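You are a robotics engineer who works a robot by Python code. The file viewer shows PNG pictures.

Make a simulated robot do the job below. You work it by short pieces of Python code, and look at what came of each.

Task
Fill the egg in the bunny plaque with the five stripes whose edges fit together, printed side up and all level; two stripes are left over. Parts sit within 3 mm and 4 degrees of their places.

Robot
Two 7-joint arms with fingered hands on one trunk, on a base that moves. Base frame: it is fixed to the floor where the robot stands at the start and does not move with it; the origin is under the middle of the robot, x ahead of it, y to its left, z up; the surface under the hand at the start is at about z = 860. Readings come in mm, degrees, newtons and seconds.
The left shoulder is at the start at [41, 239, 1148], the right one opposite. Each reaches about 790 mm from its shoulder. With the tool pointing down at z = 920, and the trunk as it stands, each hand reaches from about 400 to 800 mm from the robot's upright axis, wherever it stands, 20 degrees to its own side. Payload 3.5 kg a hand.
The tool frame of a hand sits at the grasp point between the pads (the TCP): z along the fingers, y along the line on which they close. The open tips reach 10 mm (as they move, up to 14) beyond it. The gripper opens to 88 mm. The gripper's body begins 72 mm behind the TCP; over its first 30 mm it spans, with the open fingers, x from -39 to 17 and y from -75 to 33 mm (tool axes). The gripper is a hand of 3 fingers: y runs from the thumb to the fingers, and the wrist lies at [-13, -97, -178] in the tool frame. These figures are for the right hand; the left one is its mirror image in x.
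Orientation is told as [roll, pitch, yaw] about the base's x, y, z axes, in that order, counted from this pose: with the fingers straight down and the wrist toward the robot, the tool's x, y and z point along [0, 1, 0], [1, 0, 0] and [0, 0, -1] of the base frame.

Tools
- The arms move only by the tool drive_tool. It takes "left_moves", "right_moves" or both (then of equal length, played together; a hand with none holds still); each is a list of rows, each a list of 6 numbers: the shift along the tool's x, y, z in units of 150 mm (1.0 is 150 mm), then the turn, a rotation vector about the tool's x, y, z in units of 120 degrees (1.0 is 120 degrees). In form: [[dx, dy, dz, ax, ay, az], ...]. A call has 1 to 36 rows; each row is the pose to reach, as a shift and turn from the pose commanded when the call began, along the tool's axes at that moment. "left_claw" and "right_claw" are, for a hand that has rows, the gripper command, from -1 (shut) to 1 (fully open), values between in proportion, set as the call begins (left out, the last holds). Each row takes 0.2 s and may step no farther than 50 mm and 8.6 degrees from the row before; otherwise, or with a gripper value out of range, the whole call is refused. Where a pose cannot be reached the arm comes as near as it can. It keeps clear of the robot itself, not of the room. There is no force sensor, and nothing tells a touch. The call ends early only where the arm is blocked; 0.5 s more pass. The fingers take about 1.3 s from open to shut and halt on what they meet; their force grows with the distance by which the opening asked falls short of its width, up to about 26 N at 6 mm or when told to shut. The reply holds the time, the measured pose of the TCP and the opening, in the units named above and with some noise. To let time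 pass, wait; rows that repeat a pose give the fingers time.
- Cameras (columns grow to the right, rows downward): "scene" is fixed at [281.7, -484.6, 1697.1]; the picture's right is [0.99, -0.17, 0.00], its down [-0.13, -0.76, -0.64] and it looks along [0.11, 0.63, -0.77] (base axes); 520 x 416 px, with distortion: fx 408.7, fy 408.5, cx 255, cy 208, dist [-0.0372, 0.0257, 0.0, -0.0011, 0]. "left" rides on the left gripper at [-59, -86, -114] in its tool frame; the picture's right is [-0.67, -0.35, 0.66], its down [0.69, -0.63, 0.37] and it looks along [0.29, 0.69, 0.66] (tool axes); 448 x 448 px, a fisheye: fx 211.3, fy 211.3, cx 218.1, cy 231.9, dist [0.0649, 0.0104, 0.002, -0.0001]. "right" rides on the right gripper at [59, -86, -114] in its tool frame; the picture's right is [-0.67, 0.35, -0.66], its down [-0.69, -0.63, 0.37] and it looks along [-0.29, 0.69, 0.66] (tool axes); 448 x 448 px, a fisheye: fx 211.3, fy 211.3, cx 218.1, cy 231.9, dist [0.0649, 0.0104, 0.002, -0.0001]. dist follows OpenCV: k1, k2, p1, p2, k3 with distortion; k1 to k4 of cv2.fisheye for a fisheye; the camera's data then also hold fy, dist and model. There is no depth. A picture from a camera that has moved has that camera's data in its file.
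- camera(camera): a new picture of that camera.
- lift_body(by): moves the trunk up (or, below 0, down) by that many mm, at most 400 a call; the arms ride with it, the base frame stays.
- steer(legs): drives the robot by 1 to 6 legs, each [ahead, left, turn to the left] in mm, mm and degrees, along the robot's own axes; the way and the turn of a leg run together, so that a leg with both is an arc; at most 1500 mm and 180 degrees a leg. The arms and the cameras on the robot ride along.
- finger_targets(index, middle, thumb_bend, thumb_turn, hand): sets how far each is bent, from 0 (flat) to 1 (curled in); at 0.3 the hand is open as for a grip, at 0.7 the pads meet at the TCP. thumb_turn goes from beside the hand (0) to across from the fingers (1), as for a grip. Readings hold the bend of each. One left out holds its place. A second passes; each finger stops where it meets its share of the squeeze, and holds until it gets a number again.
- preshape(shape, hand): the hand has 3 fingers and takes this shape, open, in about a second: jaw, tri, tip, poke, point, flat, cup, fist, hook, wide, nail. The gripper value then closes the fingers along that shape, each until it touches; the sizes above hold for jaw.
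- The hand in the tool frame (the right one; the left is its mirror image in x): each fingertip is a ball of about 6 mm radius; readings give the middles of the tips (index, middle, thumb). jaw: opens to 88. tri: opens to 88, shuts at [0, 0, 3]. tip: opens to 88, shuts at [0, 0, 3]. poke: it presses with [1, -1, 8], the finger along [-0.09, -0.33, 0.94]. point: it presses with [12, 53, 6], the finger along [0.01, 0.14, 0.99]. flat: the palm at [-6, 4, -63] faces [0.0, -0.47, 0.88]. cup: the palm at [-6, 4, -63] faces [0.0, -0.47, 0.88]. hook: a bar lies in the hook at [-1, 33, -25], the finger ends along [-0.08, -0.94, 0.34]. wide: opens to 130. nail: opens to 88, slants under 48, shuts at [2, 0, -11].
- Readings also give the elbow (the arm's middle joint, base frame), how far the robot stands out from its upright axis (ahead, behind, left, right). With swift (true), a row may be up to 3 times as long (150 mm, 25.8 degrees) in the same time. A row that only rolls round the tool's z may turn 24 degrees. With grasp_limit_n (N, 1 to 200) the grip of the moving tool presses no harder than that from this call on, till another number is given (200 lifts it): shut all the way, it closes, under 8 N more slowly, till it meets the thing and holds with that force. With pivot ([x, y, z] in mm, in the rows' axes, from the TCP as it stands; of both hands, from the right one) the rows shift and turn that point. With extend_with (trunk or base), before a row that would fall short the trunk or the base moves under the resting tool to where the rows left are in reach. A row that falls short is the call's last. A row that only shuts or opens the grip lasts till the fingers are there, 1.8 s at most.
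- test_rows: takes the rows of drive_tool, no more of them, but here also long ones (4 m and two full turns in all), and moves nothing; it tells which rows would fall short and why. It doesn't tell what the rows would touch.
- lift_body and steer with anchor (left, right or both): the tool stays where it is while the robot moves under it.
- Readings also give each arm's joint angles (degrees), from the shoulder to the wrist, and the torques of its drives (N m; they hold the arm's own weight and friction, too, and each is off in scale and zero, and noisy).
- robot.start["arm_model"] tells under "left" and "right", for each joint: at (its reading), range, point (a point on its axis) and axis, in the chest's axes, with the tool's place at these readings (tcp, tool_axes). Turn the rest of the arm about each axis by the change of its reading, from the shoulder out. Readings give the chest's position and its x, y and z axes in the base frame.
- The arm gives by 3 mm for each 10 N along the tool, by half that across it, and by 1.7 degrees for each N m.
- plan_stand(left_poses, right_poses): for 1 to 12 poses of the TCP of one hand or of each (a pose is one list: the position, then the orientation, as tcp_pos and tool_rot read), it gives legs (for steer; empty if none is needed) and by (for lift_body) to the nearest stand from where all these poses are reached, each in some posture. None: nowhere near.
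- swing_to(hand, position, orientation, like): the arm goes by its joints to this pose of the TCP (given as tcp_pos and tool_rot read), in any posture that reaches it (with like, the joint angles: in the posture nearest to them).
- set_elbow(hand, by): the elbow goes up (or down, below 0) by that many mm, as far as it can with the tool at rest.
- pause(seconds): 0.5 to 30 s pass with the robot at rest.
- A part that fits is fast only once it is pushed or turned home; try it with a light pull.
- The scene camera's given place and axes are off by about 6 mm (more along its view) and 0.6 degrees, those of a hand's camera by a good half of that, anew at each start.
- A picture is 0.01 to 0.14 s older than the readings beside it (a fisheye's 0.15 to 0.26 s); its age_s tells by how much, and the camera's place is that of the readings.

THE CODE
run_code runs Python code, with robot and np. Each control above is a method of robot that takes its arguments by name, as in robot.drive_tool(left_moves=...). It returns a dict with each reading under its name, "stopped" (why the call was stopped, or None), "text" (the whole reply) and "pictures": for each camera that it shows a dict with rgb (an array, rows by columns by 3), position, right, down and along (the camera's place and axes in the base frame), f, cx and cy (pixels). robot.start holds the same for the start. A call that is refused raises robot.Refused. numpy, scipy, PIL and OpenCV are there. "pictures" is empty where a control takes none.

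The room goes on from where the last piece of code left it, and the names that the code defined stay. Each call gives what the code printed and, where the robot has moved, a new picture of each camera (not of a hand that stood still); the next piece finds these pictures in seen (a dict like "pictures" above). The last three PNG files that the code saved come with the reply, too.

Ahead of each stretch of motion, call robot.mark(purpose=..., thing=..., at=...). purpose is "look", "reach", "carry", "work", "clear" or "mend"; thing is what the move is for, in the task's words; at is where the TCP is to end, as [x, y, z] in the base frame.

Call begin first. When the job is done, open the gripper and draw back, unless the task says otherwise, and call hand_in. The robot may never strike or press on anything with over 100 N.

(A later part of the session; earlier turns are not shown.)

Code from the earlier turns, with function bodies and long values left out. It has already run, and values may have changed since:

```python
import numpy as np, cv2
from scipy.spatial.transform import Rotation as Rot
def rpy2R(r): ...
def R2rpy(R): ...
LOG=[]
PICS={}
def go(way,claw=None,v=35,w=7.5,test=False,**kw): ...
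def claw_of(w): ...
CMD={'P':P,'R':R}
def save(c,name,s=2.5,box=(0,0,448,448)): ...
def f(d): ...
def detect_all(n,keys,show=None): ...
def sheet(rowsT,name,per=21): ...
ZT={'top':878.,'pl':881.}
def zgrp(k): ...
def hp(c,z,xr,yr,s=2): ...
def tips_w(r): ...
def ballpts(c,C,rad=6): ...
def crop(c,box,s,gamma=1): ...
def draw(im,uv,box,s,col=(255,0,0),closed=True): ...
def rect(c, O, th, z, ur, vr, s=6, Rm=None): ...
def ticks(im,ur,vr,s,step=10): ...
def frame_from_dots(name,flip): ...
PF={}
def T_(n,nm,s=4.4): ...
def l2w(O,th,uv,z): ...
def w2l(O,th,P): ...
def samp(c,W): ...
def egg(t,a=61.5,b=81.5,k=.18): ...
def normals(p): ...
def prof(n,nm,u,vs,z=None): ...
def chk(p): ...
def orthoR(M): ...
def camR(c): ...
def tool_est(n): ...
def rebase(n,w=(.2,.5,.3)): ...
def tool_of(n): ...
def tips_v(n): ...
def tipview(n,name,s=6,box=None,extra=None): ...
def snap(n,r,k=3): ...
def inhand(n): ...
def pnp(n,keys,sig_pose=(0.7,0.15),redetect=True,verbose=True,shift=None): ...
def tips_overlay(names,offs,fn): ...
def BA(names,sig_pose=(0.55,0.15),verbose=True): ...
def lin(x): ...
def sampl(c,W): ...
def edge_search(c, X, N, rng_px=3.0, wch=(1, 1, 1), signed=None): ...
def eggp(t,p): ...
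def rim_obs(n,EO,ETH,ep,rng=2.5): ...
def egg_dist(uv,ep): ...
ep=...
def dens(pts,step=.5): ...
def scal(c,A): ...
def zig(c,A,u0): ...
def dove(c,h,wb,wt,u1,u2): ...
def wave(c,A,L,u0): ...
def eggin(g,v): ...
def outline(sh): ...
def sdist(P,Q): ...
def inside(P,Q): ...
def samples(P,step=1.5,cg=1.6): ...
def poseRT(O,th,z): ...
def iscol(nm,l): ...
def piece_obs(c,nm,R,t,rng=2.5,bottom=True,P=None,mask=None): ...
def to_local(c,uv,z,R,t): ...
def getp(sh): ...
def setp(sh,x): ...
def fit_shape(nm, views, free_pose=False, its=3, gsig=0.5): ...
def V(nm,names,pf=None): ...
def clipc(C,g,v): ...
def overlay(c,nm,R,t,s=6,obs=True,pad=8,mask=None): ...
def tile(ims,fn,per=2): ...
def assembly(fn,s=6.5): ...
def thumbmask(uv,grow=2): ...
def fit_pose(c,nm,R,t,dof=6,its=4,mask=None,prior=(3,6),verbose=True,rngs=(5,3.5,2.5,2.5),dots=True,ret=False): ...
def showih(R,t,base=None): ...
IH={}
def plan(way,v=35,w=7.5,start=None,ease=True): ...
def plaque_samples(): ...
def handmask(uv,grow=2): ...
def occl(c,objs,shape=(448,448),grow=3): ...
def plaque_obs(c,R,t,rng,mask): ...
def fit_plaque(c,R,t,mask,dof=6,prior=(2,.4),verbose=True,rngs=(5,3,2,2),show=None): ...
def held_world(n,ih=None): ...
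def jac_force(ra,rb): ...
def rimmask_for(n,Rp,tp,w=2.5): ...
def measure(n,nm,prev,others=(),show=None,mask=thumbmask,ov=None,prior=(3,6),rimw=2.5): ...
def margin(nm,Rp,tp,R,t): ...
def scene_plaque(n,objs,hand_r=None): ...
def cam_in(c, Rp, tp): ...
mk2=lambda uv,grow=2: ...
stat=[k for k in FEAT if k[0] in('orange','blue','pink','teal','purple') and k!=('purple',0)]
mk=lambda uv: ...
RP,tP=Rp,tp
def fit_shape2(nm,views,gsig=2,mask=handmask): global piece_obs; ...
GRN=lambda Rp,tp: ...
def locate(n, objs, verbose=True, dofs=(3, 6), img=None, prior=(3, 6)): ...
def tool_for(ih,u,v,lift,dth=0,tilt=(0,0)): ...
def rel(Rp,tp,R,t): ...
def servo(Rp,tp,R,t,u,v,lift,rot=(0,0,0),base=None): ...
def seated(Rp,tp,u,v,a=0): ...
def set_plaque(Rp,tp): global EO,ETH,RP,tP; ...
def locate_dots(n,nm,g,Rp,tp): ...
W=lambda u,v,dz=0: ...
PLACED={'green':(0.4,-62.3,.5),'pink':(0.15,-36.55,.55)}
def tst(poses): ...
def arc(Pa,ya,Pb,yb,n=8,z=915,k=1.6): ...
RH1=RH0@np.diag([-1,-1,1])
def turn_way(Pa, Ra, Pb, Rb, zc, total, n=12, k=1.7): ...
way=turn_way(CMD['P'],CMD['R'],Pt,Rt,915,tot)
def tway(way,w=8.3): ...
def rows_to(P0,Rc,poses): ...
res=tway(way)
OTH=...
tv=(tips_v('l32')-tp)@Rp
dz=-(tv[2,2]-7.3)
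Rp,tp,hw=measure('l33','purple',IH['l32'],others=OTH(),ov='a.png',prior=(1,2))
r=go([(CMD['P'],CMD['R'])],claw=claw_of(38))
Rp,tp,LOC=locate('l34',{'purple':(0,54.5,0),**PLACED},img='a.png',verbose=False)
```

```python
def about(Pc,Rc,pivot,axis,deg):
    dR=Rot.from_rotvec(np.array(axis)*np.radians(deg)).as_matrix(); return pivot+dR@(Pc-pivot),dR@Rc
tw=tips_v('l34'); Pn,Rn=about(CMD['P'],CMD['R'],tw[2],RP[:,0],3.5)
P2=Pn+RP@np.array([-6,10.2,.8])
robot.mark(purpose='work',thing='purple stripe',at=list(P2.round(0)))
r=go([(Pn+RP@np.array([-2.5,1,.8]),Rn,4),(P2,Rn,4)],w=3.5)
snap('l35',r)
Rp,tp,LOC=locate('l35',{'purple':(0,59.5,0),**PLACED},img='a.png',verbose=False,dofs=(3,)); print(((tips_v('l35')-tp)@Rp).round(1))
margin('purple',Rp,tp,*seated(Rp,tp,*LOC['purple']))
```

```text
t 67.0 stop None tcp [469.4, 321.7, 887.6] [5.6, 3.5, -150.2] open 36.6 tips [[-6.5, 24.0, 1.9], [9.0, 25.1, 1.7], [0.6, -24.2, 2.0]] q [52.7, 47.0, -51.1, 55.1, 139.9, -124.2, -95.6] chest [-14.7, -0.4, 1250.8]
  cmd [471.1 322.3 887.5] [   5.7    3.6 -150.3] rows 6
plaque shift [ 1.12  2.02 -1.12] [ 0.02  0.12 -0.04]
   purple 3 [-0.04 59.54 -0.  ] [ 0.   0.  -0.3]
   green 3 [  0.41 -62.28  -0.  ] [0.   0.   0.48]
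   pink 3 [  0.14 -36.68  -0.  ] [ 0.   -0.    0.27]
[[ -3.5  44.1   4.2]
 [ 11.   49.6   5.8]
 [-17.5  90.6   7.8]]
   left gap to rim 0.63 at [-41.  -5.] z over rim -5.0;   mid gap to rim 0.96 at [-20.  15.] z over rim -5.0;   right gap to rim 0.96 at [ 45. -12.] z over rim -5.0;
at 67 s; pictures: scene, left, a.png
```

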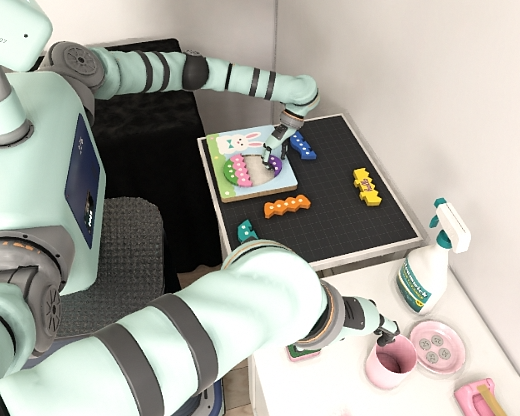

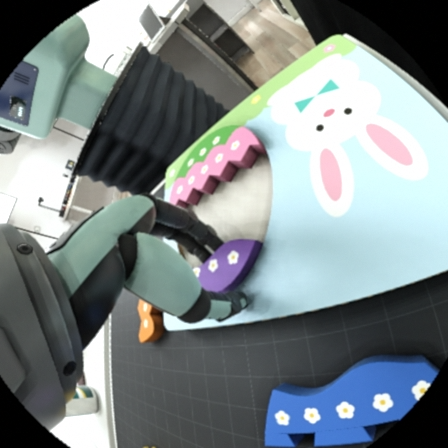

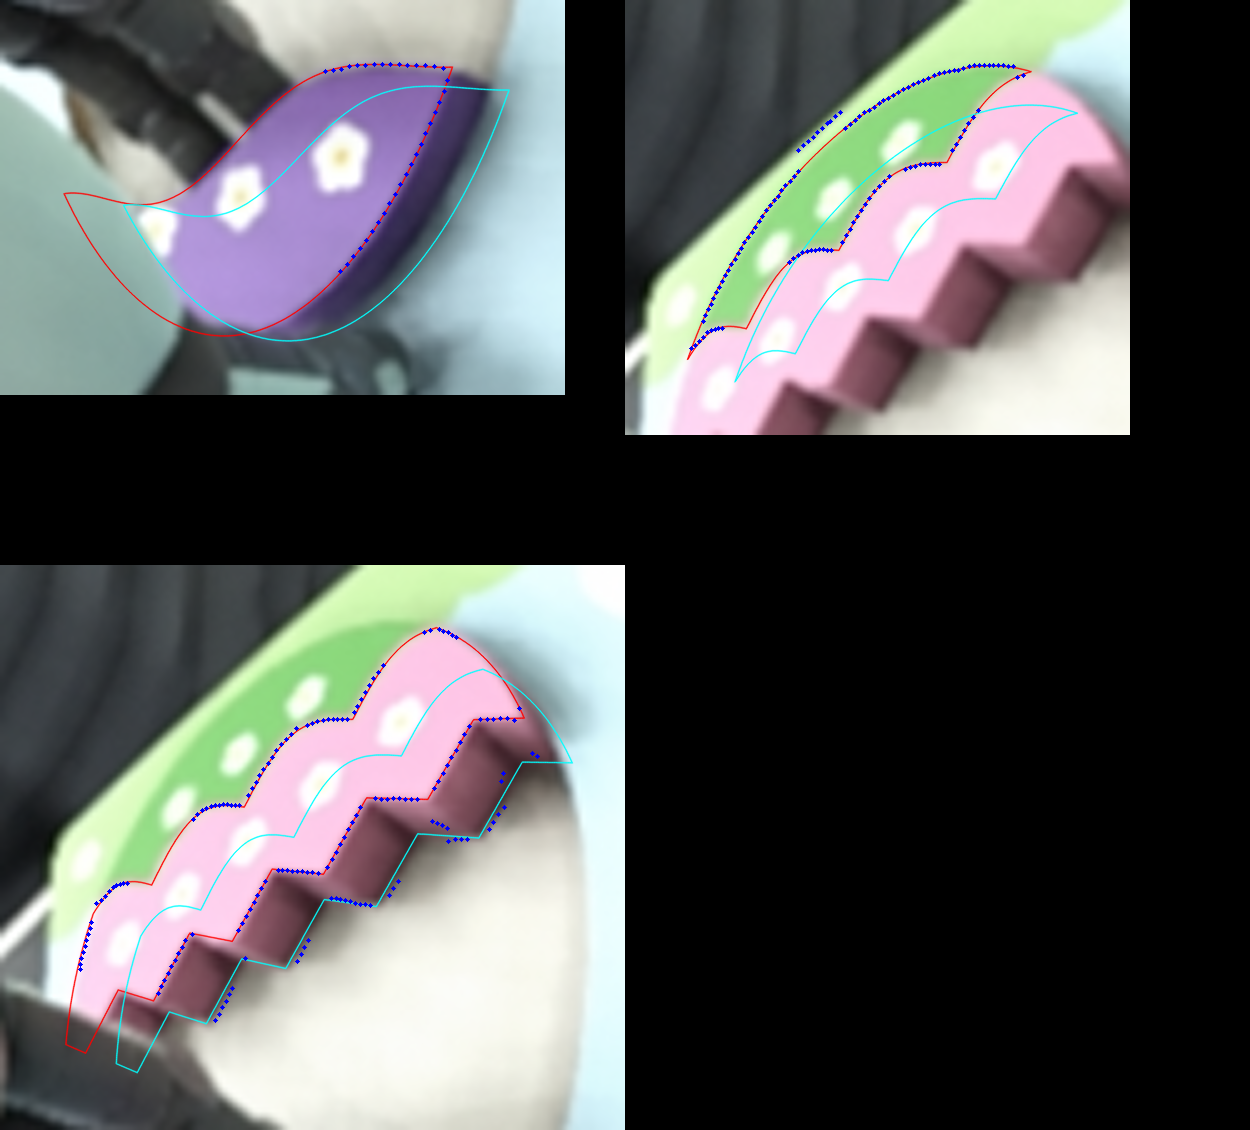

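```python
PLACED['purple']=(0,59.6,-.3); set_plaque(Rp,tp)
robot.mark(purpose='reach',thing='blue stripe',at=[564,380,874])
Gb=l2w(PF['blue'][0],PF['blue'][1],[-12,-3.4],903.); print(Gb)
P1=CMD['P']+RP@np.array([0,-3,6]); P2=CMD['P']+np.array([-2,0,26.]); R1=CMD['R'].copy(); Rb=rpy2R([0,0,14.2])
way=[(P1,R1,8),(P2,R1,20)]
Rz=lambda a: Rot.from_euler('z',a,degrees=True).as_matrix()
tot=164.5; rest=Rot.from_matrix((Rz(tot)@R1).T@Rb).as_rotvec()
for i in range(1,13):
    f=i/12; g=np.clip((f-.35)/.6,0,1); g=g*g*(3-2*g); P=P2+(Gb-P2)*g; P[2]=916 if f<.9 else 916+(903-916)*(f-.9)/.1
    way.append((P,Rz(tot*f)@R1@Rot.from_rotvec(rest*f).as_matrix()))
res=tway(way); print(res)
if 'every row' in res[1]:
    r=go(way,w=8.3,claw=claw_of(46)); snap('l36',r); save(PICS['l36'],'a.png')
    pnp('l36',[k for k in stat if k[0] in('blue','orange')],sig_pose=(1,.2))
```

```text
[564.02821833 380.62438179 903.        ]
(24, 'every row is in reach')
t 72.2 stop None tcp [562.0, 380.8, 904.7] [0.1, -0.1, 14.3] open 45.1 tips [[-5.6, 28.7, 2.7], [8.5, 28.7, 3.2], [-0.4, -29.8, 2.1]] q [43.8, 62.2, -53.0, 83.9, 58.7, -60.6, 72.2] chest [-13.7, -0.9, 1249.2]
  cmd [564.  380.6 903. ] [ 0.   0.  14.2] rows 24
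l36 [('blue', 2), ('blue', 3), ('blue', 4)] res 0.08 tool [562.2 380.4 904.4] [ 0.18 -0.05 14.12] read- [-0.2  0.4  0.3]
at 72 s; pictures: scene, left, a.png
```

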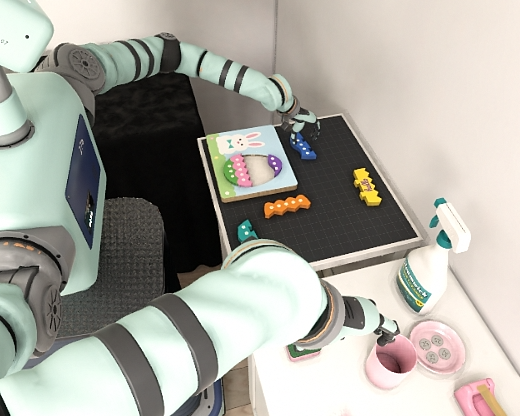

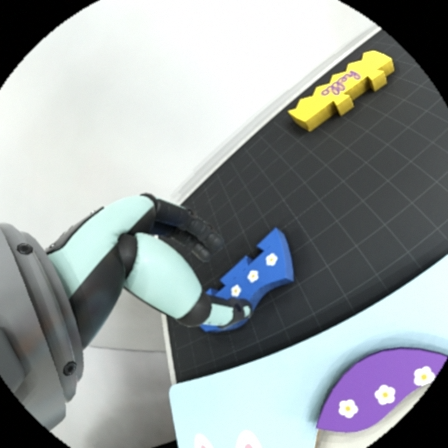

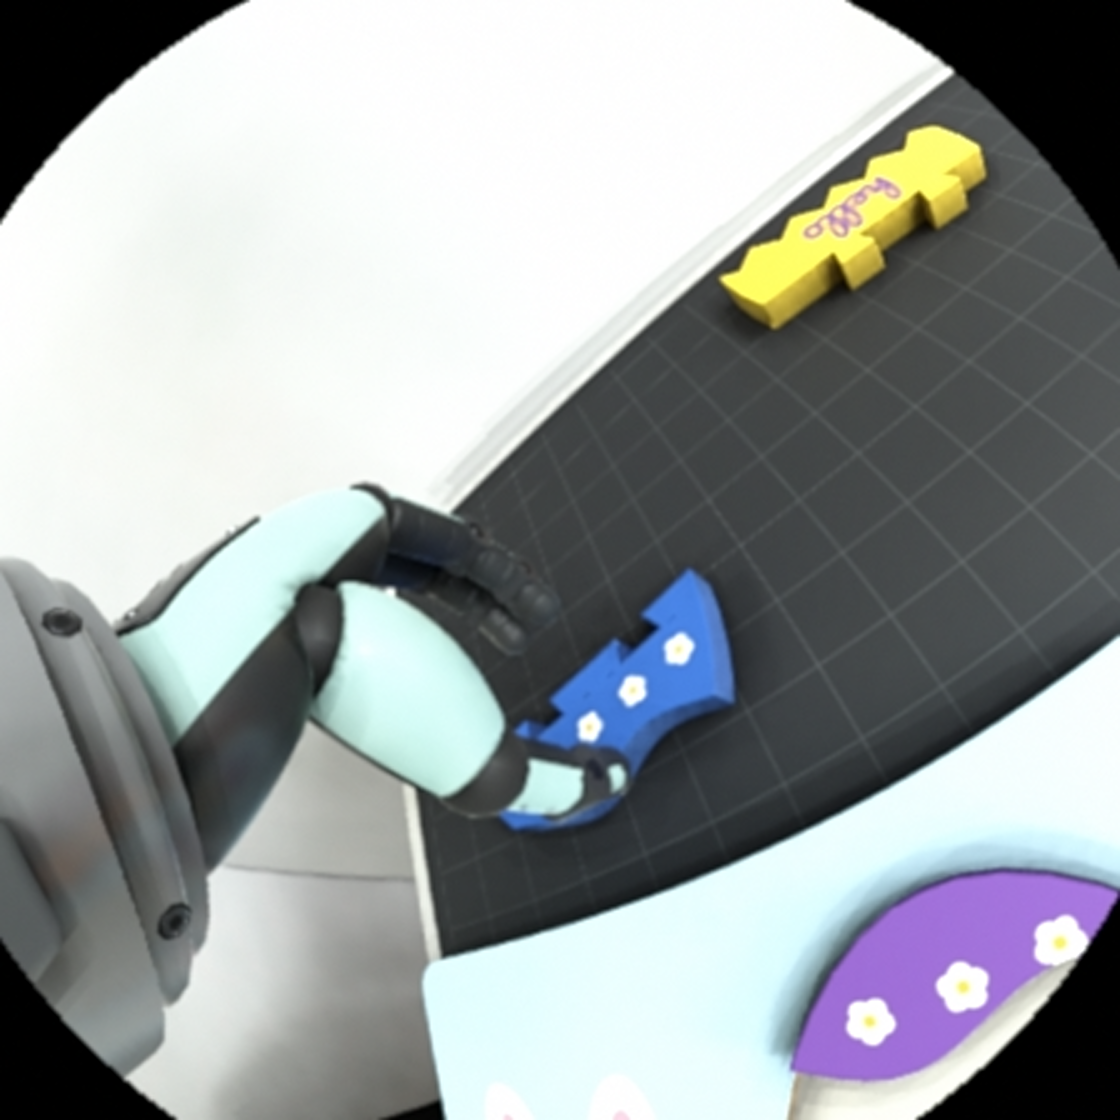

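```python
Gb=l2w(PF['blue'][0],PF['blue'][1],[-12,-3.4],874.7)+[1.8,.2,-1.2]
r=go([(Gb,[0,0,14.2],11)])
snap('l37',r); pnp('l37',[k for k in stat if k[0] in('blue','orange')],sig_pose=(1,.15))
print(w2l(PF['blue'][0],PF['blue'][1],tips_v('l37')).round(1),(tips_v('l37')[:,2]-ZT['top']).round(1))
tipview('l37','a.png',7,[160,190,310,340])
```

```text
t 73.4 stop None tcp [564.6, 379.8, 874.8] [0.1, -0.1, 14.3] open 45.1 tips [[-5.6, 28.7, 2.7], [8.5, 28.7, 3.2], [-0.4, -29.8, 2.1]] q [42.6, 58.7, -53.7, 79.1, 55.2, -56.8, 70.7] chest [-13.6, -0.9, 1249.2]
  cmd [565.8 380.8 873.5] [ 0.   0.  14.2] rows 5
l37 [('blue', 2), ('blue', 3), ('blue', 4)] res 0.05 tool [564.7 380.9 875.4] [ 0.16 -0.11 14.3 ] read- [-0.1 -1.1 -0.6]
[[-17.5 -32.8]
 [ -3.4 -32.8]
 [-12.4  25.7]] [-2.9 -3.4 -2.4]
at 73 s; pictures: scene, left, a.png
```

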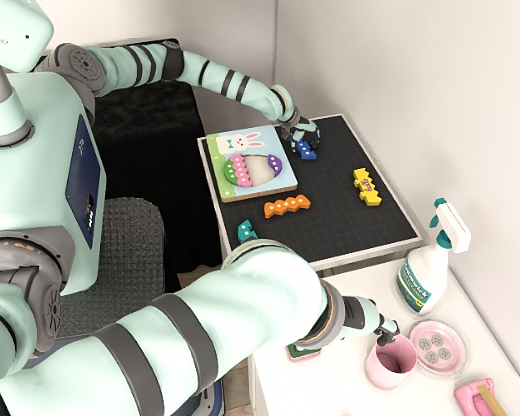

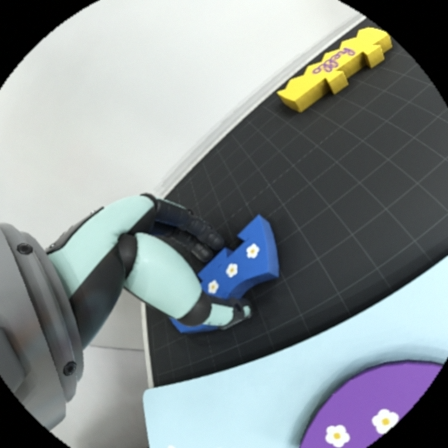

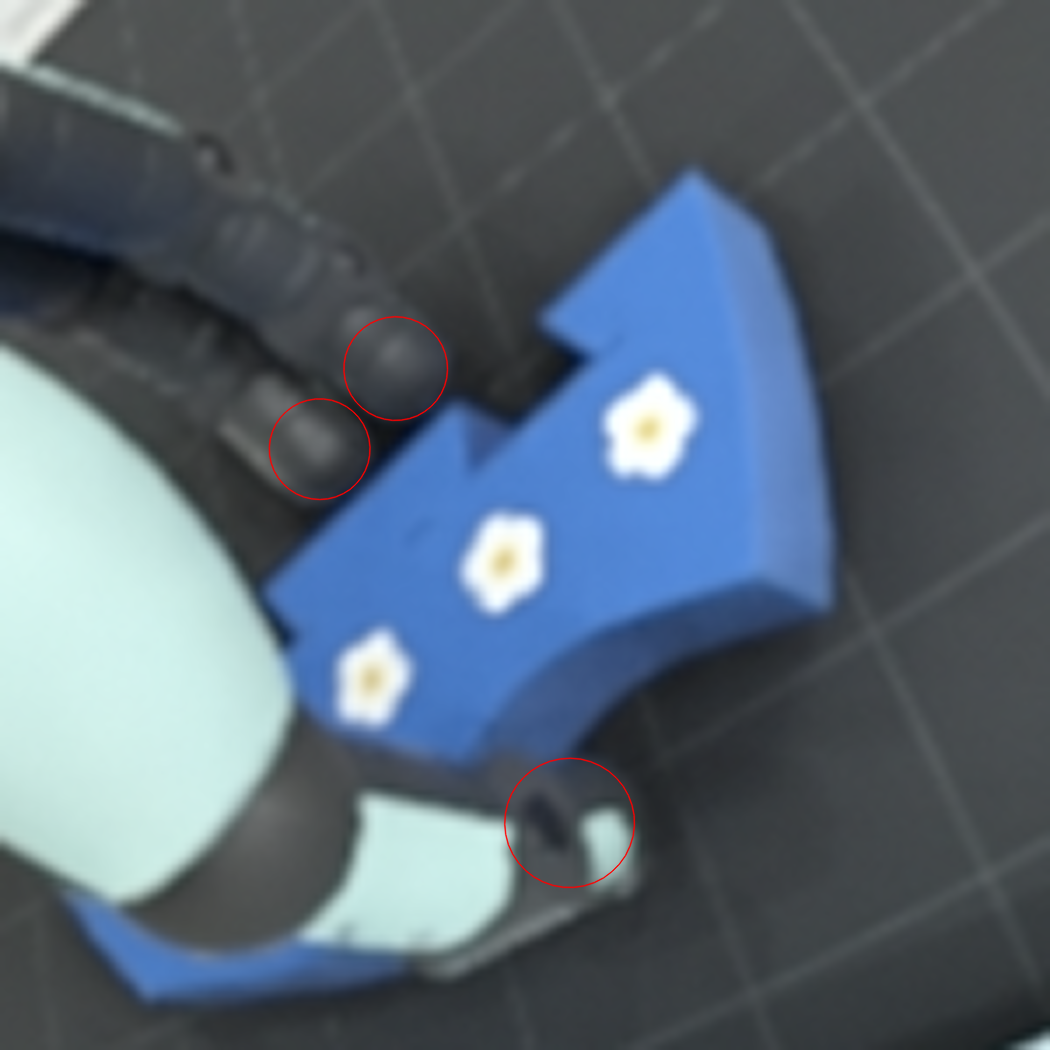

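```python
r=go([(CMD['P']+[0,0,-1.0],CMD['R'])],claw=-1,grasp_limit_n=8)
snap('l38',r)
P,R=tool_of('l38'); Rk,tk=poseRT(PF['blue'][0],PF['blue'][1],ZT['top'])
ch=inhand('l38'); IH['l38']=fit_pose(ch,'blue',R.T@Rk,R.T@(tk-P),mask=thumbmask); showih(*IH['l38'],base=RH1)
robot.mark(purpose='carry',thing='blue stripe',at=[425,320,895])
G=CMD['P'].copy(); Rg_=CMD['R'].copy()
r=go([(G+[0,0,8],Rg_,6),(G+[-4,-3,36],[0,0,10],12)])
snap('l39',r); ch=inhand('l39'); IH['l39']=fit_pose(ch,'blue',*IH['l38'],mask=thumbmask); showih(*IH['l39'],base=RH1)
tile([overlay(inhand(n),'blue',*IH[n],5,mask=thumbmask) for n in('l38','l39')],'a.png')
```

```text
t 74.1 stop None tcp [565.1, 379.8, 873.0] [0.1, -0.1, 14.3] open 34.5 tips [[-4.7, 22.1, 3.2], [8.9, 22.0, 2.7], [0.0, -24.0, 2.1]] q [42.5, 58.6, -53.7, 79.0, 55.0, -56.7, 70.7] chest [-13.7, -0.8, 1249.2]
  cmd [565.8 380.8 872.5] [ 0.   0.  14.2] rows 1
blue n 170 dots 2 med px 0.15 sd [0.07 0.11 0.17 0.23 0.14 0.11]
  in hand t [12.53 -4.04 -1.21] tilt about u,v,z [-0.74  0.21  0.17]
t 75.9 stop None tcp [559.6, 377.9, 911.9] [-0.2, -0.1, 10.2] open 26.8 tips [[-5.1, 18.1, 3.0], [9.3, 19.0, 2.6], [-0.1, -22.3, 3.6]] q [43.6, 63.6, -52.6, 85.0, 61.1, -58.2, 66.5] chest [-13.6, -0.8, 1249.2]
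  cmd [561.8 377.8 908.5] [ 0.  0. 10.] rows 6
blue n 151 dots 2 med px 0.17 sd [0.13 0.12 0.2  0.24 0.15 0.12]
  in hand t [13.58 -5.32 -1.4 ] tilt about u,v,z [ 0.38  3.81 -1.97]
at 76 s; pictures: scene, left, a.png
```

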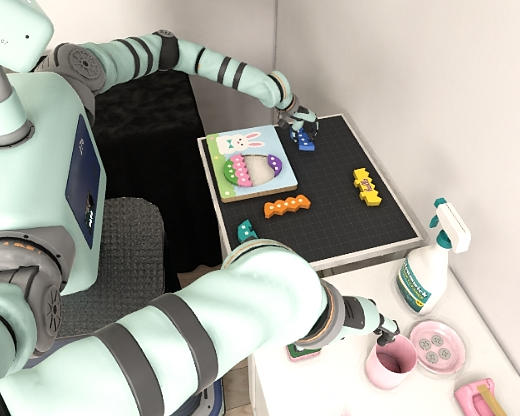

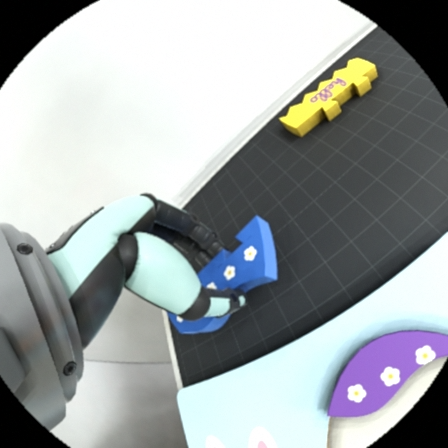

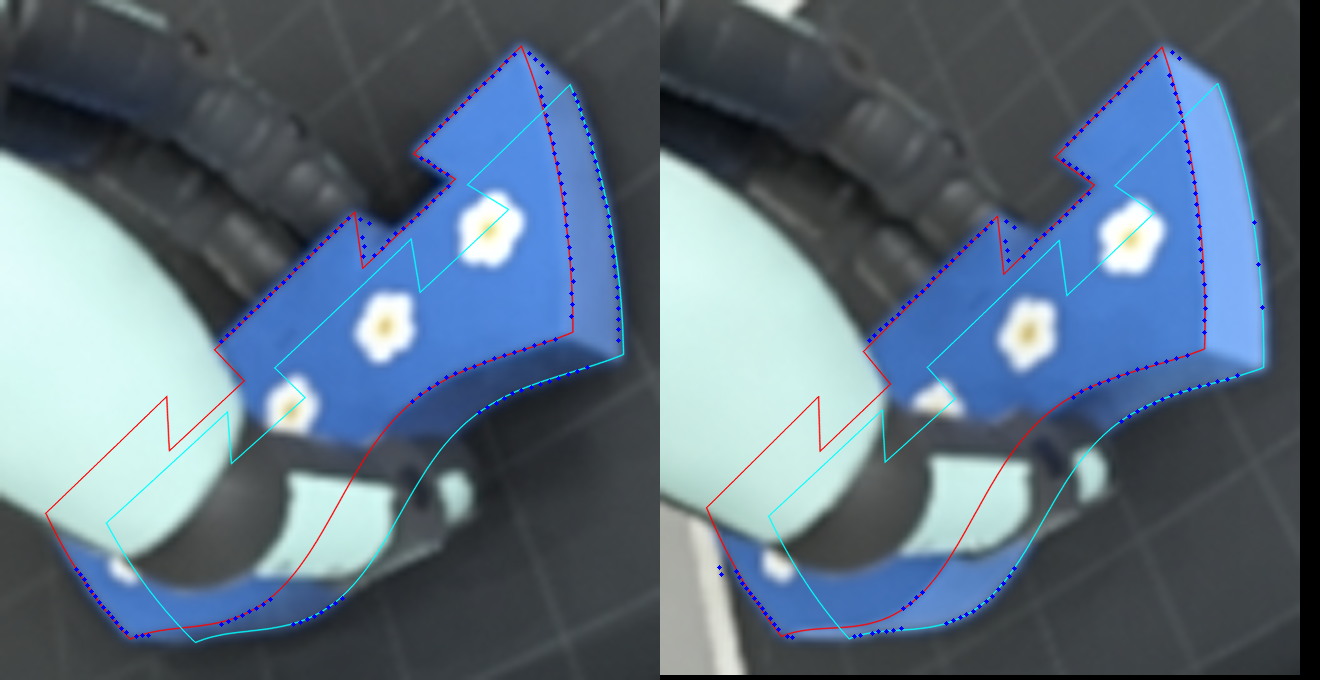

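```python
Pt,Rt=tool_for(IH['l39'],0,23.4,15,tilt=(13,0)); Pt=Pt+[1.5,0,-.3]; print(Pt,R2rpy(Rt))
tot=R2rpy(Rt)[2]-R2rpy(CMD['R'])[2]; tot=tot-360 if tot>0 else tot; print(tot)
way=turn_way(CMD['P'],CMD['R'],Pt,Rt,920,tot)
res=tway(way); print(res)
if 'every row' in res[1]:
    r=go(way,w=8.3)
    snap('l40',r)
    Rp,tp,hw=measure('l40','blue',IH['l39'],others=OTH(),ov='a.png',prior=(1.5,4)); margin('blue',Rp,tp,*hw); print(((tips_v('l40')-tp)@Rp).round(1))
```

```text
[420.67941268 323.00992027 900.92570939] [   4.2555412    12.54784077 -173.42667562]
-183.42667561606578
(25, 'every row is in reach')
t 81.2 stop None tcp [418.3, 322.5, 902.0] [4.0, 12.4, -173.3] open 27.2 tips [[-5.1, 18.1, 3.0], [9.2, 19.4, 4.6], [-0.5, -21.1, 2.2]] q [49.0, 59.9, -57.1, 85.7, 131.2, -116.9, -103.7] chest [-13.3, -0.2, 1250.9]
  cmd [420.7 323.  900.9] [   4.3   12.5 -173.4] rows 25
plaque ['eyeL', 'eyeR', 'nose', 'fY', 'fP'] res by kind [(0, 8, -0.27), (1, 51, -0.1), (2, 24, -0.07), (3, 56, 0.07), (4, 65, 0.0)] dots [ 0.   0.1 -0.   0.   0.   0.1 -0.1  0.2 -0.1 -0.1] sd [0.08 0.06 0.08 0.06 0.06 0.04]
plaque shift [-1.86 -0.66 -0.07] [ 0.12  0.39 -0.14]
blue n 171 dots 2 med px 0.23 sd [0.12 0.14 0.2  0.24 0.17 0.12]
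  in hand t [13.96 -5.03 -1.45] tilt about u,v,z [ 1.38  5.39 -2.37]
blue u,v,lift / rot [ 0.2  24.24 15.89] [14.23  1.73  0.09]
   left gap to rim 1.48 at [-59. -19.] z over rim 8.3;   mid gap to rim 20.89 at [20. 21.] z over rim 16.0;   right gap to rim 1.87 at [ 59. -19.] z over rim 4.8;
[[-17.6   2.2  14.1]
 [ -3.2   1.7  13.3]
 [-14.6  40.4  23.9]]
at 81 s; pictures: scene, left, a.png
```

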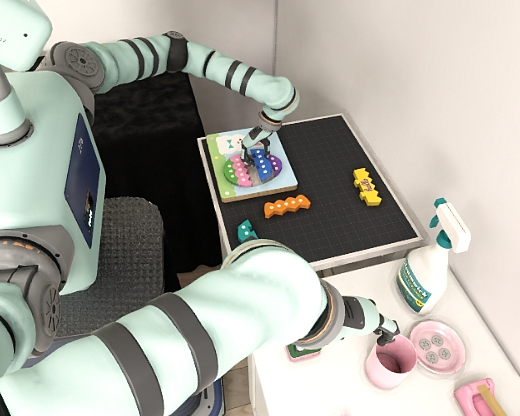

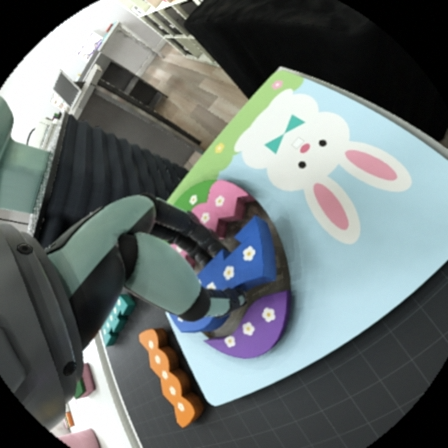

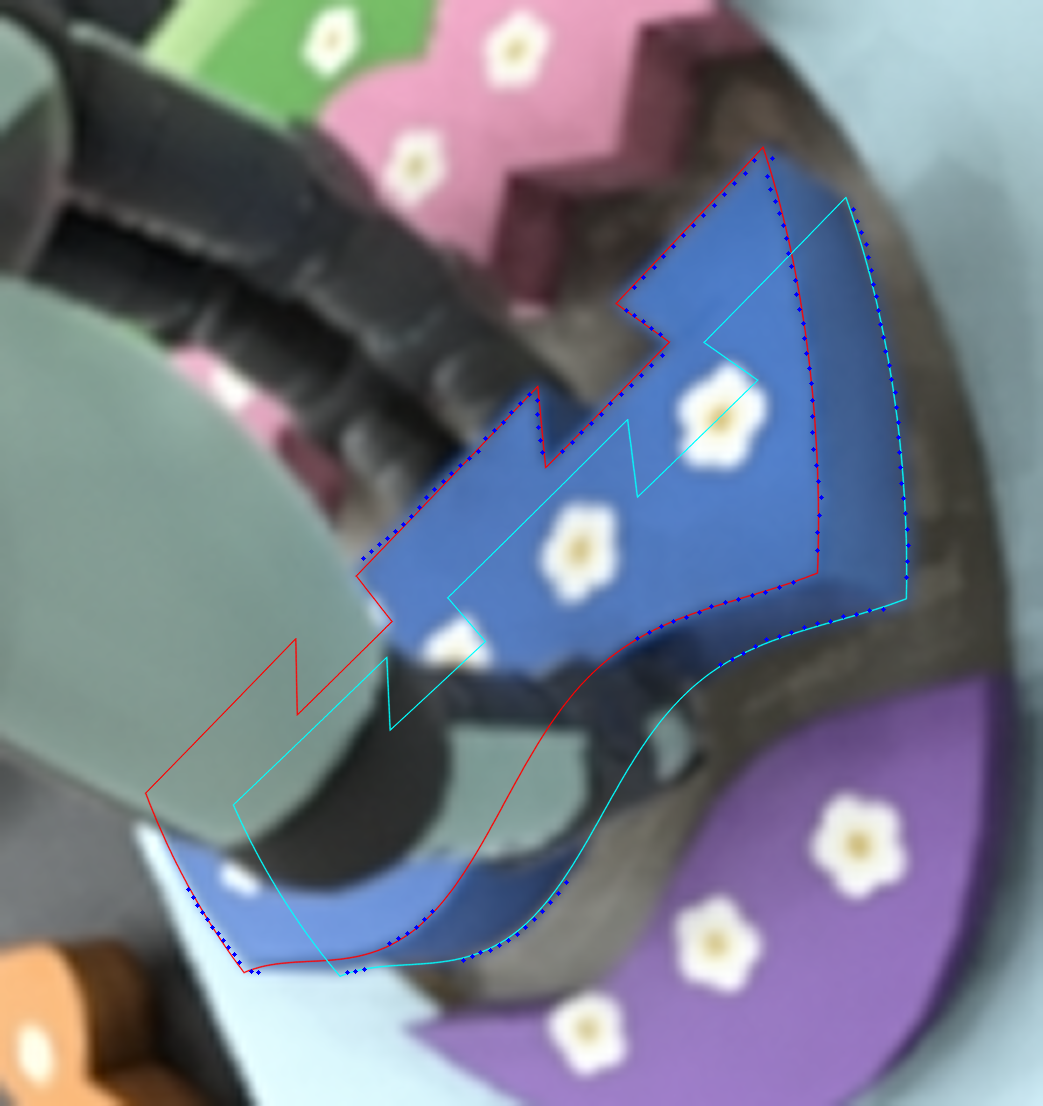

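```python
A=servo(Rp,tp,*hw,0,23.6,12,(13.5,0,0)); B=servo(Rp,tp,*hw,0,23.6,6.2,(13.5,0,0))
r=go([(*A,4),(*B,3.5)])
snap('l41',r)
Rp,tp,hw=measure('l41','blue',IH['l40'],others=OTH(),ov='a.png',prior=(1.5,4)); margin('blue',Rp,tp,*hw); print(((tips_v('l41')-tp)@Rp).round(1)); jac_force(LOG[-2],LOG[-1])
```

```text
t 82.2 stop None tcp [418.0, 322.3, 890.9] [6.0, 11.8, -173.1] open 27.2 tips [[-5.1, 18.1, 3.0], [9.2, 19.4, 4.6], [-0.5, -21.1, 2.2]] q [47.6, 58.9, -56.2, 83.7, 131.0, -116.0, -106.5] chest [-13.1, -0.4, 1250.9]
  cmd [420.  323.1 890.9] [   6.    11.8 -173.3] rows 5
plaque ['eyeL', 'eyeR', 'nose', 'fY', 'fP'] res by kind [(0, 9, -0.2), (1, 48, -0.06), (2, 28, -0.06), (3, 55, 0.07), (4, 62, 0.0)] dots [ 0.1  0.1 -0.   0.  -0.   0.1 -0.1  0.1 -0.1 -0. ] sd [0.08 0.06 0.07 0.06 0.05 0.04]
plaque shift [-1.03 -0.92 -2.35] [-0.02  0.09  0.01]
blue n 162 dots 2 med px 0.2 sd [0.13 0.15 0.21 0.28 0.16 0.12]
  in hand t [14.5  -4.32 -0.5 ] tilt about u,v,z [ 0.39  4.79 -2.15]
blue u,v,lift / rot [ 0.8  22.7   6.52] [12.4  -0.72  0.04]
   left gap to rim 3.04 at [-59. -19.] z over rim -3.1;   mid gap to rim 21.25 at [20. 21.] z over rim 6.7;   right gap to rim 1.07 at [ 59. -19.] z over rim -1.6;
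[[-17.5   1.1   5.5]
 [ -3.1   0.5   5.1]
 [-14.5  39.4  14.8]]
dtau [-0.85  0.74  0.25  0.4  -0.11  0.07  0.01] Jz [ 0.37  0.14  0.25  0.07  0.04 -0.01  0.  ] F [-2.6  0.8  1.8]
at 82 s; pictures: scene, left, a.png
```

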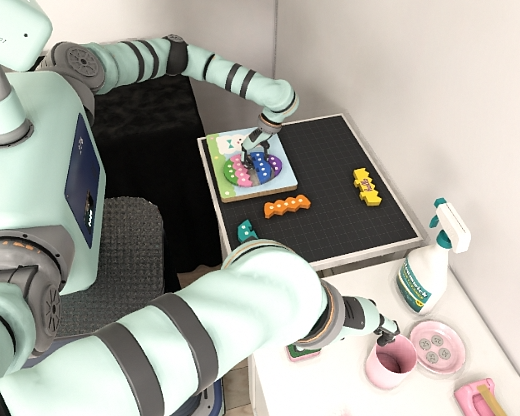

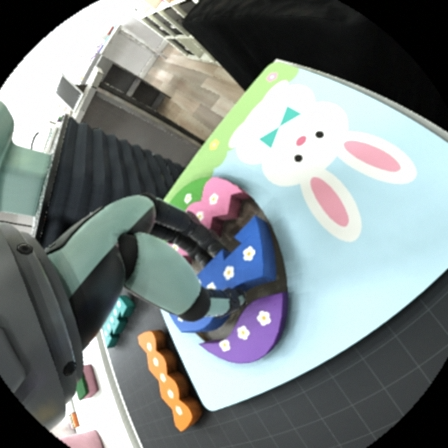

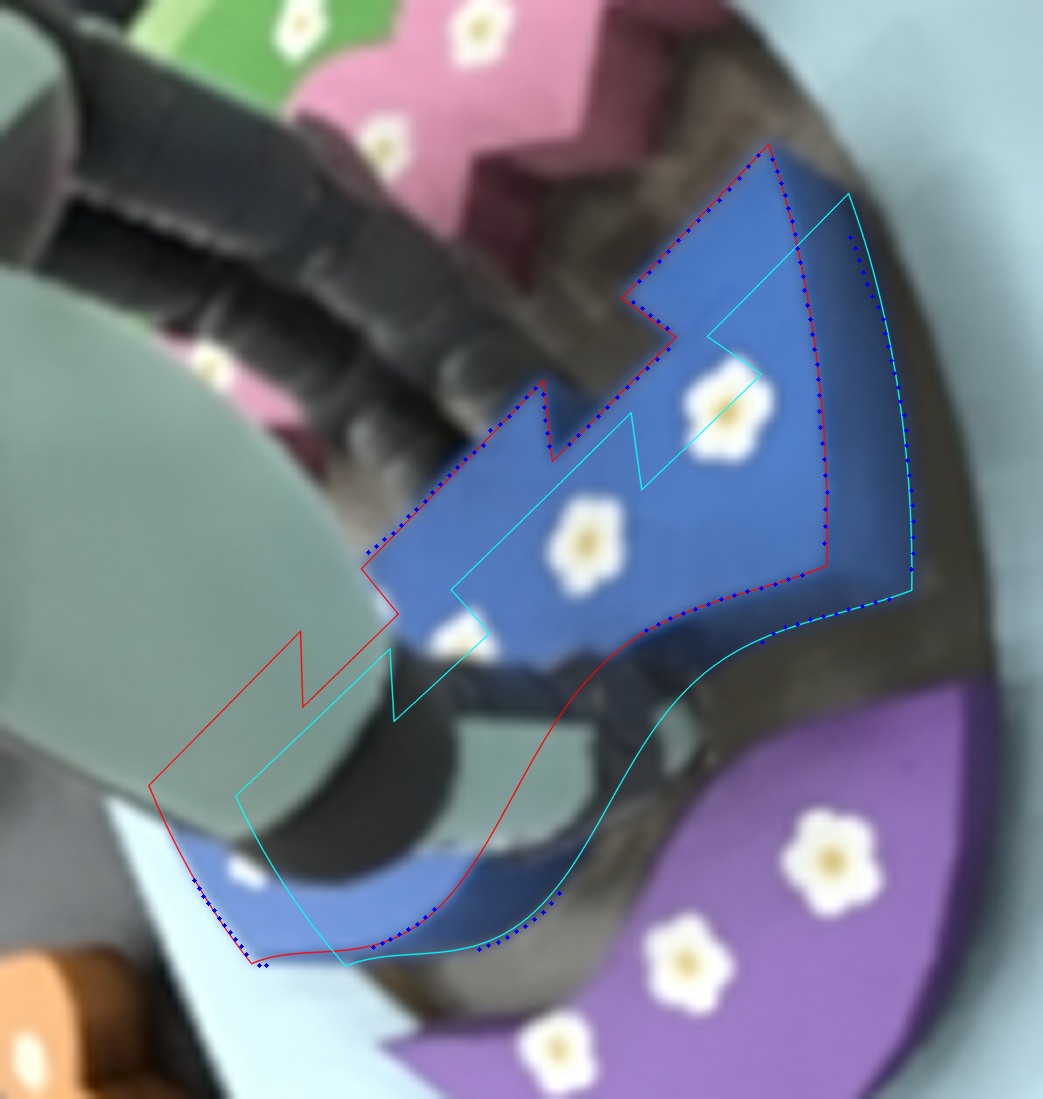

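```python
r=go([(CMD['P'],CMD['R'])],claw=claw_of(37))
snap('l42',r)
Rp,tp,LOC=locate('l42',{'blue':(0.5,25,0),**PLACED},img='a.png',verbose=False); print(((tips_v('l42')-tp)@Rp).round(1))
for nm in LOC: print(nm,locate_dots('l42',nm,LOC[nm],Rp,tp))
```

```text
t 83.7 stop None tcp [419.3, 322.1, 892.4] [5.9, 11.8, -173.1] open 35.9 tips [[-4.5, 22.3, 2.6], [8.9, 23.0, 3.1], [-0.2, -23.2, 2.4]] q [47.7, 58.9, -56.2, 83.7, 131.0, -116.1, -106.4] chest [-13.6, 0.1, 1251.8]
  cmd [420.  323.1 890.9] [   6.    11.8 -173.3] rows 1
plaque shift [-0.38 -1.19  0.06] [-0.01  0.06  0.03]
   blue 3 [ 0.23 25.24 -0.  ] [ 0.   -0.    1.23]
   blue 6 [ 0.14 25.14 -1.16] [1.82 0.89 1.87]
   green 3 [ -0.05 -62.05   0.  ] [0.   0.   0.51]
   green 6 [ -1.35 -58.18   3.29] [0.38 0.17 0.58]
   pink 3 [  0.07 -36.4   -0.  ] [-0.    0.    0.96]
   pink 6 [  0.8  -37.97  -1.51] [-0.24 -0.47  1.01]
   purple 3 [ 0.36 60.57 -0.  ] [ 0.    0.   -0.74]
   purple 6 [ 1.28 60.5  -2.33] [ 2.05 -0.97  0.53]
[[-16.9  -2.5   3.9]
 [ -3.5  -2.9   4.7]
 [-14.4  42.   13.9]]
blue (array([-0.5 , 25.68,  1.65]), 'scale', np.float64(1.0049), 2)
green None
pink None
purple (array([-0.22, 61.23,  0.24]), 'scale', np.float64(1.0031), 3)
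at 84 s; pictures: scene, left, a.png
```

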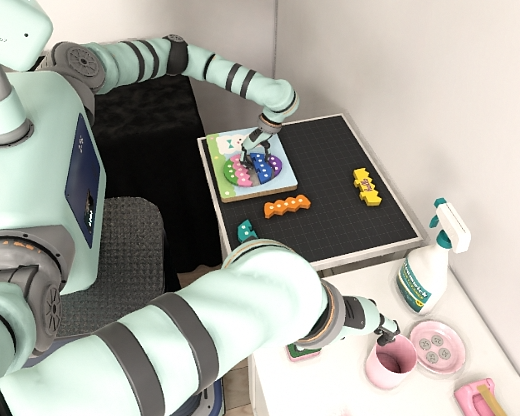

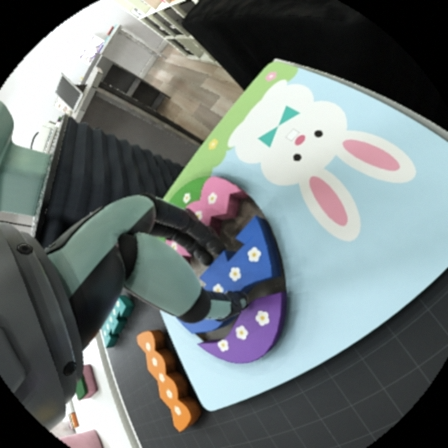

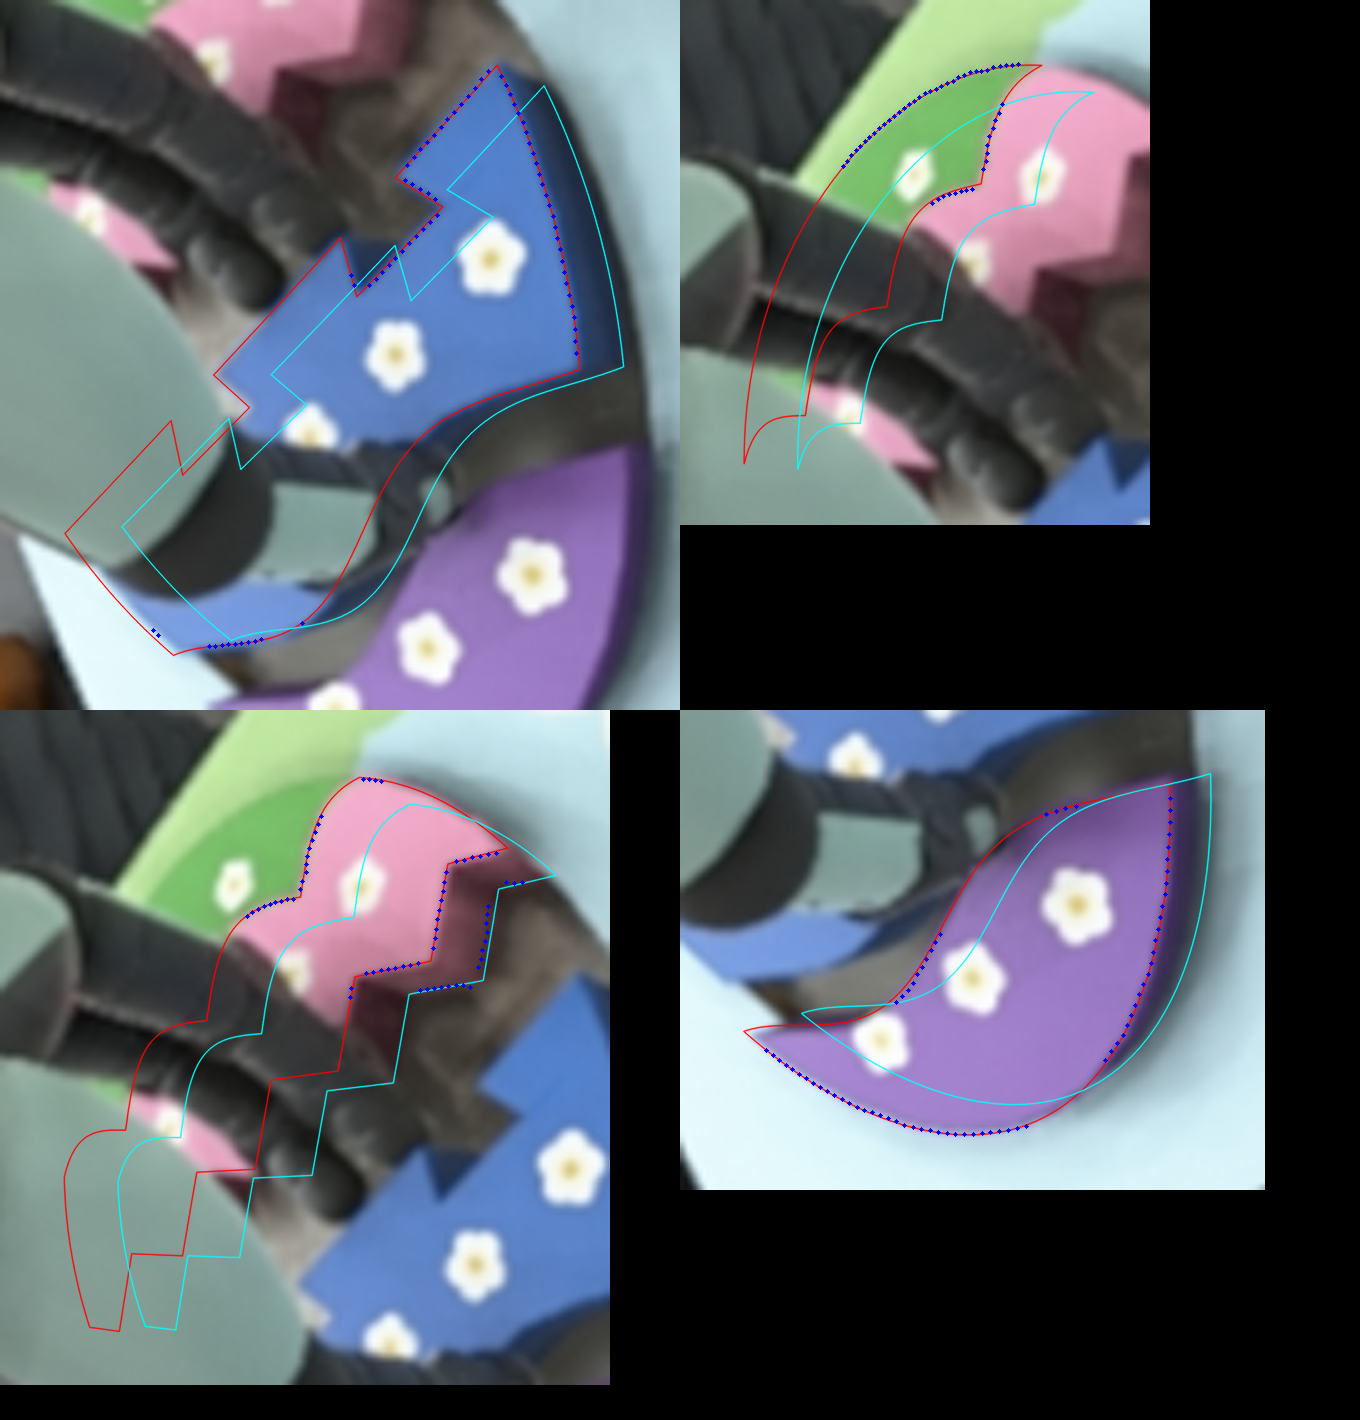

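```python
tw=tips_v('l42'); Pn,Rn=about(CMD['P'],CMD['R'],tw[:2].mean(0),RP[:,0],4.5)
P2=Pn+RP@np.array([8.2,14.6,.3])
robot.mark(purpose='work',thing='blue stripe',at=list(P2.round(0)))
r=go([(Pn+RP@np.array([1,1.5,.3]),Rn,4),(Pn+RP@np.array([8.2,3,.3]),Rn,5),(P2,Rn,4)],w=4.5)
snap('l43',r)
Rp,tp,LOC=locate('l43',{'blue':(0,35,0),**PLACED},img='a.png',verbose=False,dofs=(3,)); print(((tips_v('l43')-tp)@Rp).round(1))
for nm in LOC: print(nm,locate_dots('l43',nm,LOC[nm],Rp,tp))
margin('blue',Rp,tp,*seated(Rp,tp,*LOC['blue']))
```

```text
t 85.8 stop None tcp [429.5, 316.7, 894.5] [5.8, 16.4, -173.2] open 37.4 tips [[-4.8, 23.0, 2.9], [10.7, 26.3, 1.8], [-0.8, -21.0, 1.7]] q [48.3, 59.3, -56.4, 85.7, 126.4, -111.4, -107.6] chest [-16.2, 0.9, 1249.9]
  cmd [434.7 316.  892.9] [   6.1   16.2 -173.3] rows 8
plaque shift [-0.28 -0.92 -0.64] [0.07 0.07 0.19]
   blue 3 [ 1.03 31.78  0.  ] [-0.   -0.   -2.75]
   green 3 [ -0.05 -62.19   0.  ] [ 0.   -0.    0.09]
   pink 3 [  0.06 -36.51   0.  ] [-0.   -0.    0.67]
   purple 3 [-5.74 59.48  0.  ] [-0.  -0.  15.4]
[[-10.5   7.6   4.5]
 [  4.9   4.2   6.2]
 [ -8.1  49.5  18.5]]
blue (array([ 0.44, 31.94, -3.  ]), 'scale', np.float64(1.0028), 2)
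green None
pink (array([ -0.07, -36.64,   0.27]), 'scale', np.float64(0.9987), 2)
purple None
   left gap to rim 0.38 at [-59. -19.] z over rim -5.0;   mid gap to rim 16.82 at [20. 21.] z over rim -5.0;   right gap to rim 1.04 at [46. 12.] z over rim -5.0;
at 86 s; pictures: scene, left, a.png
```

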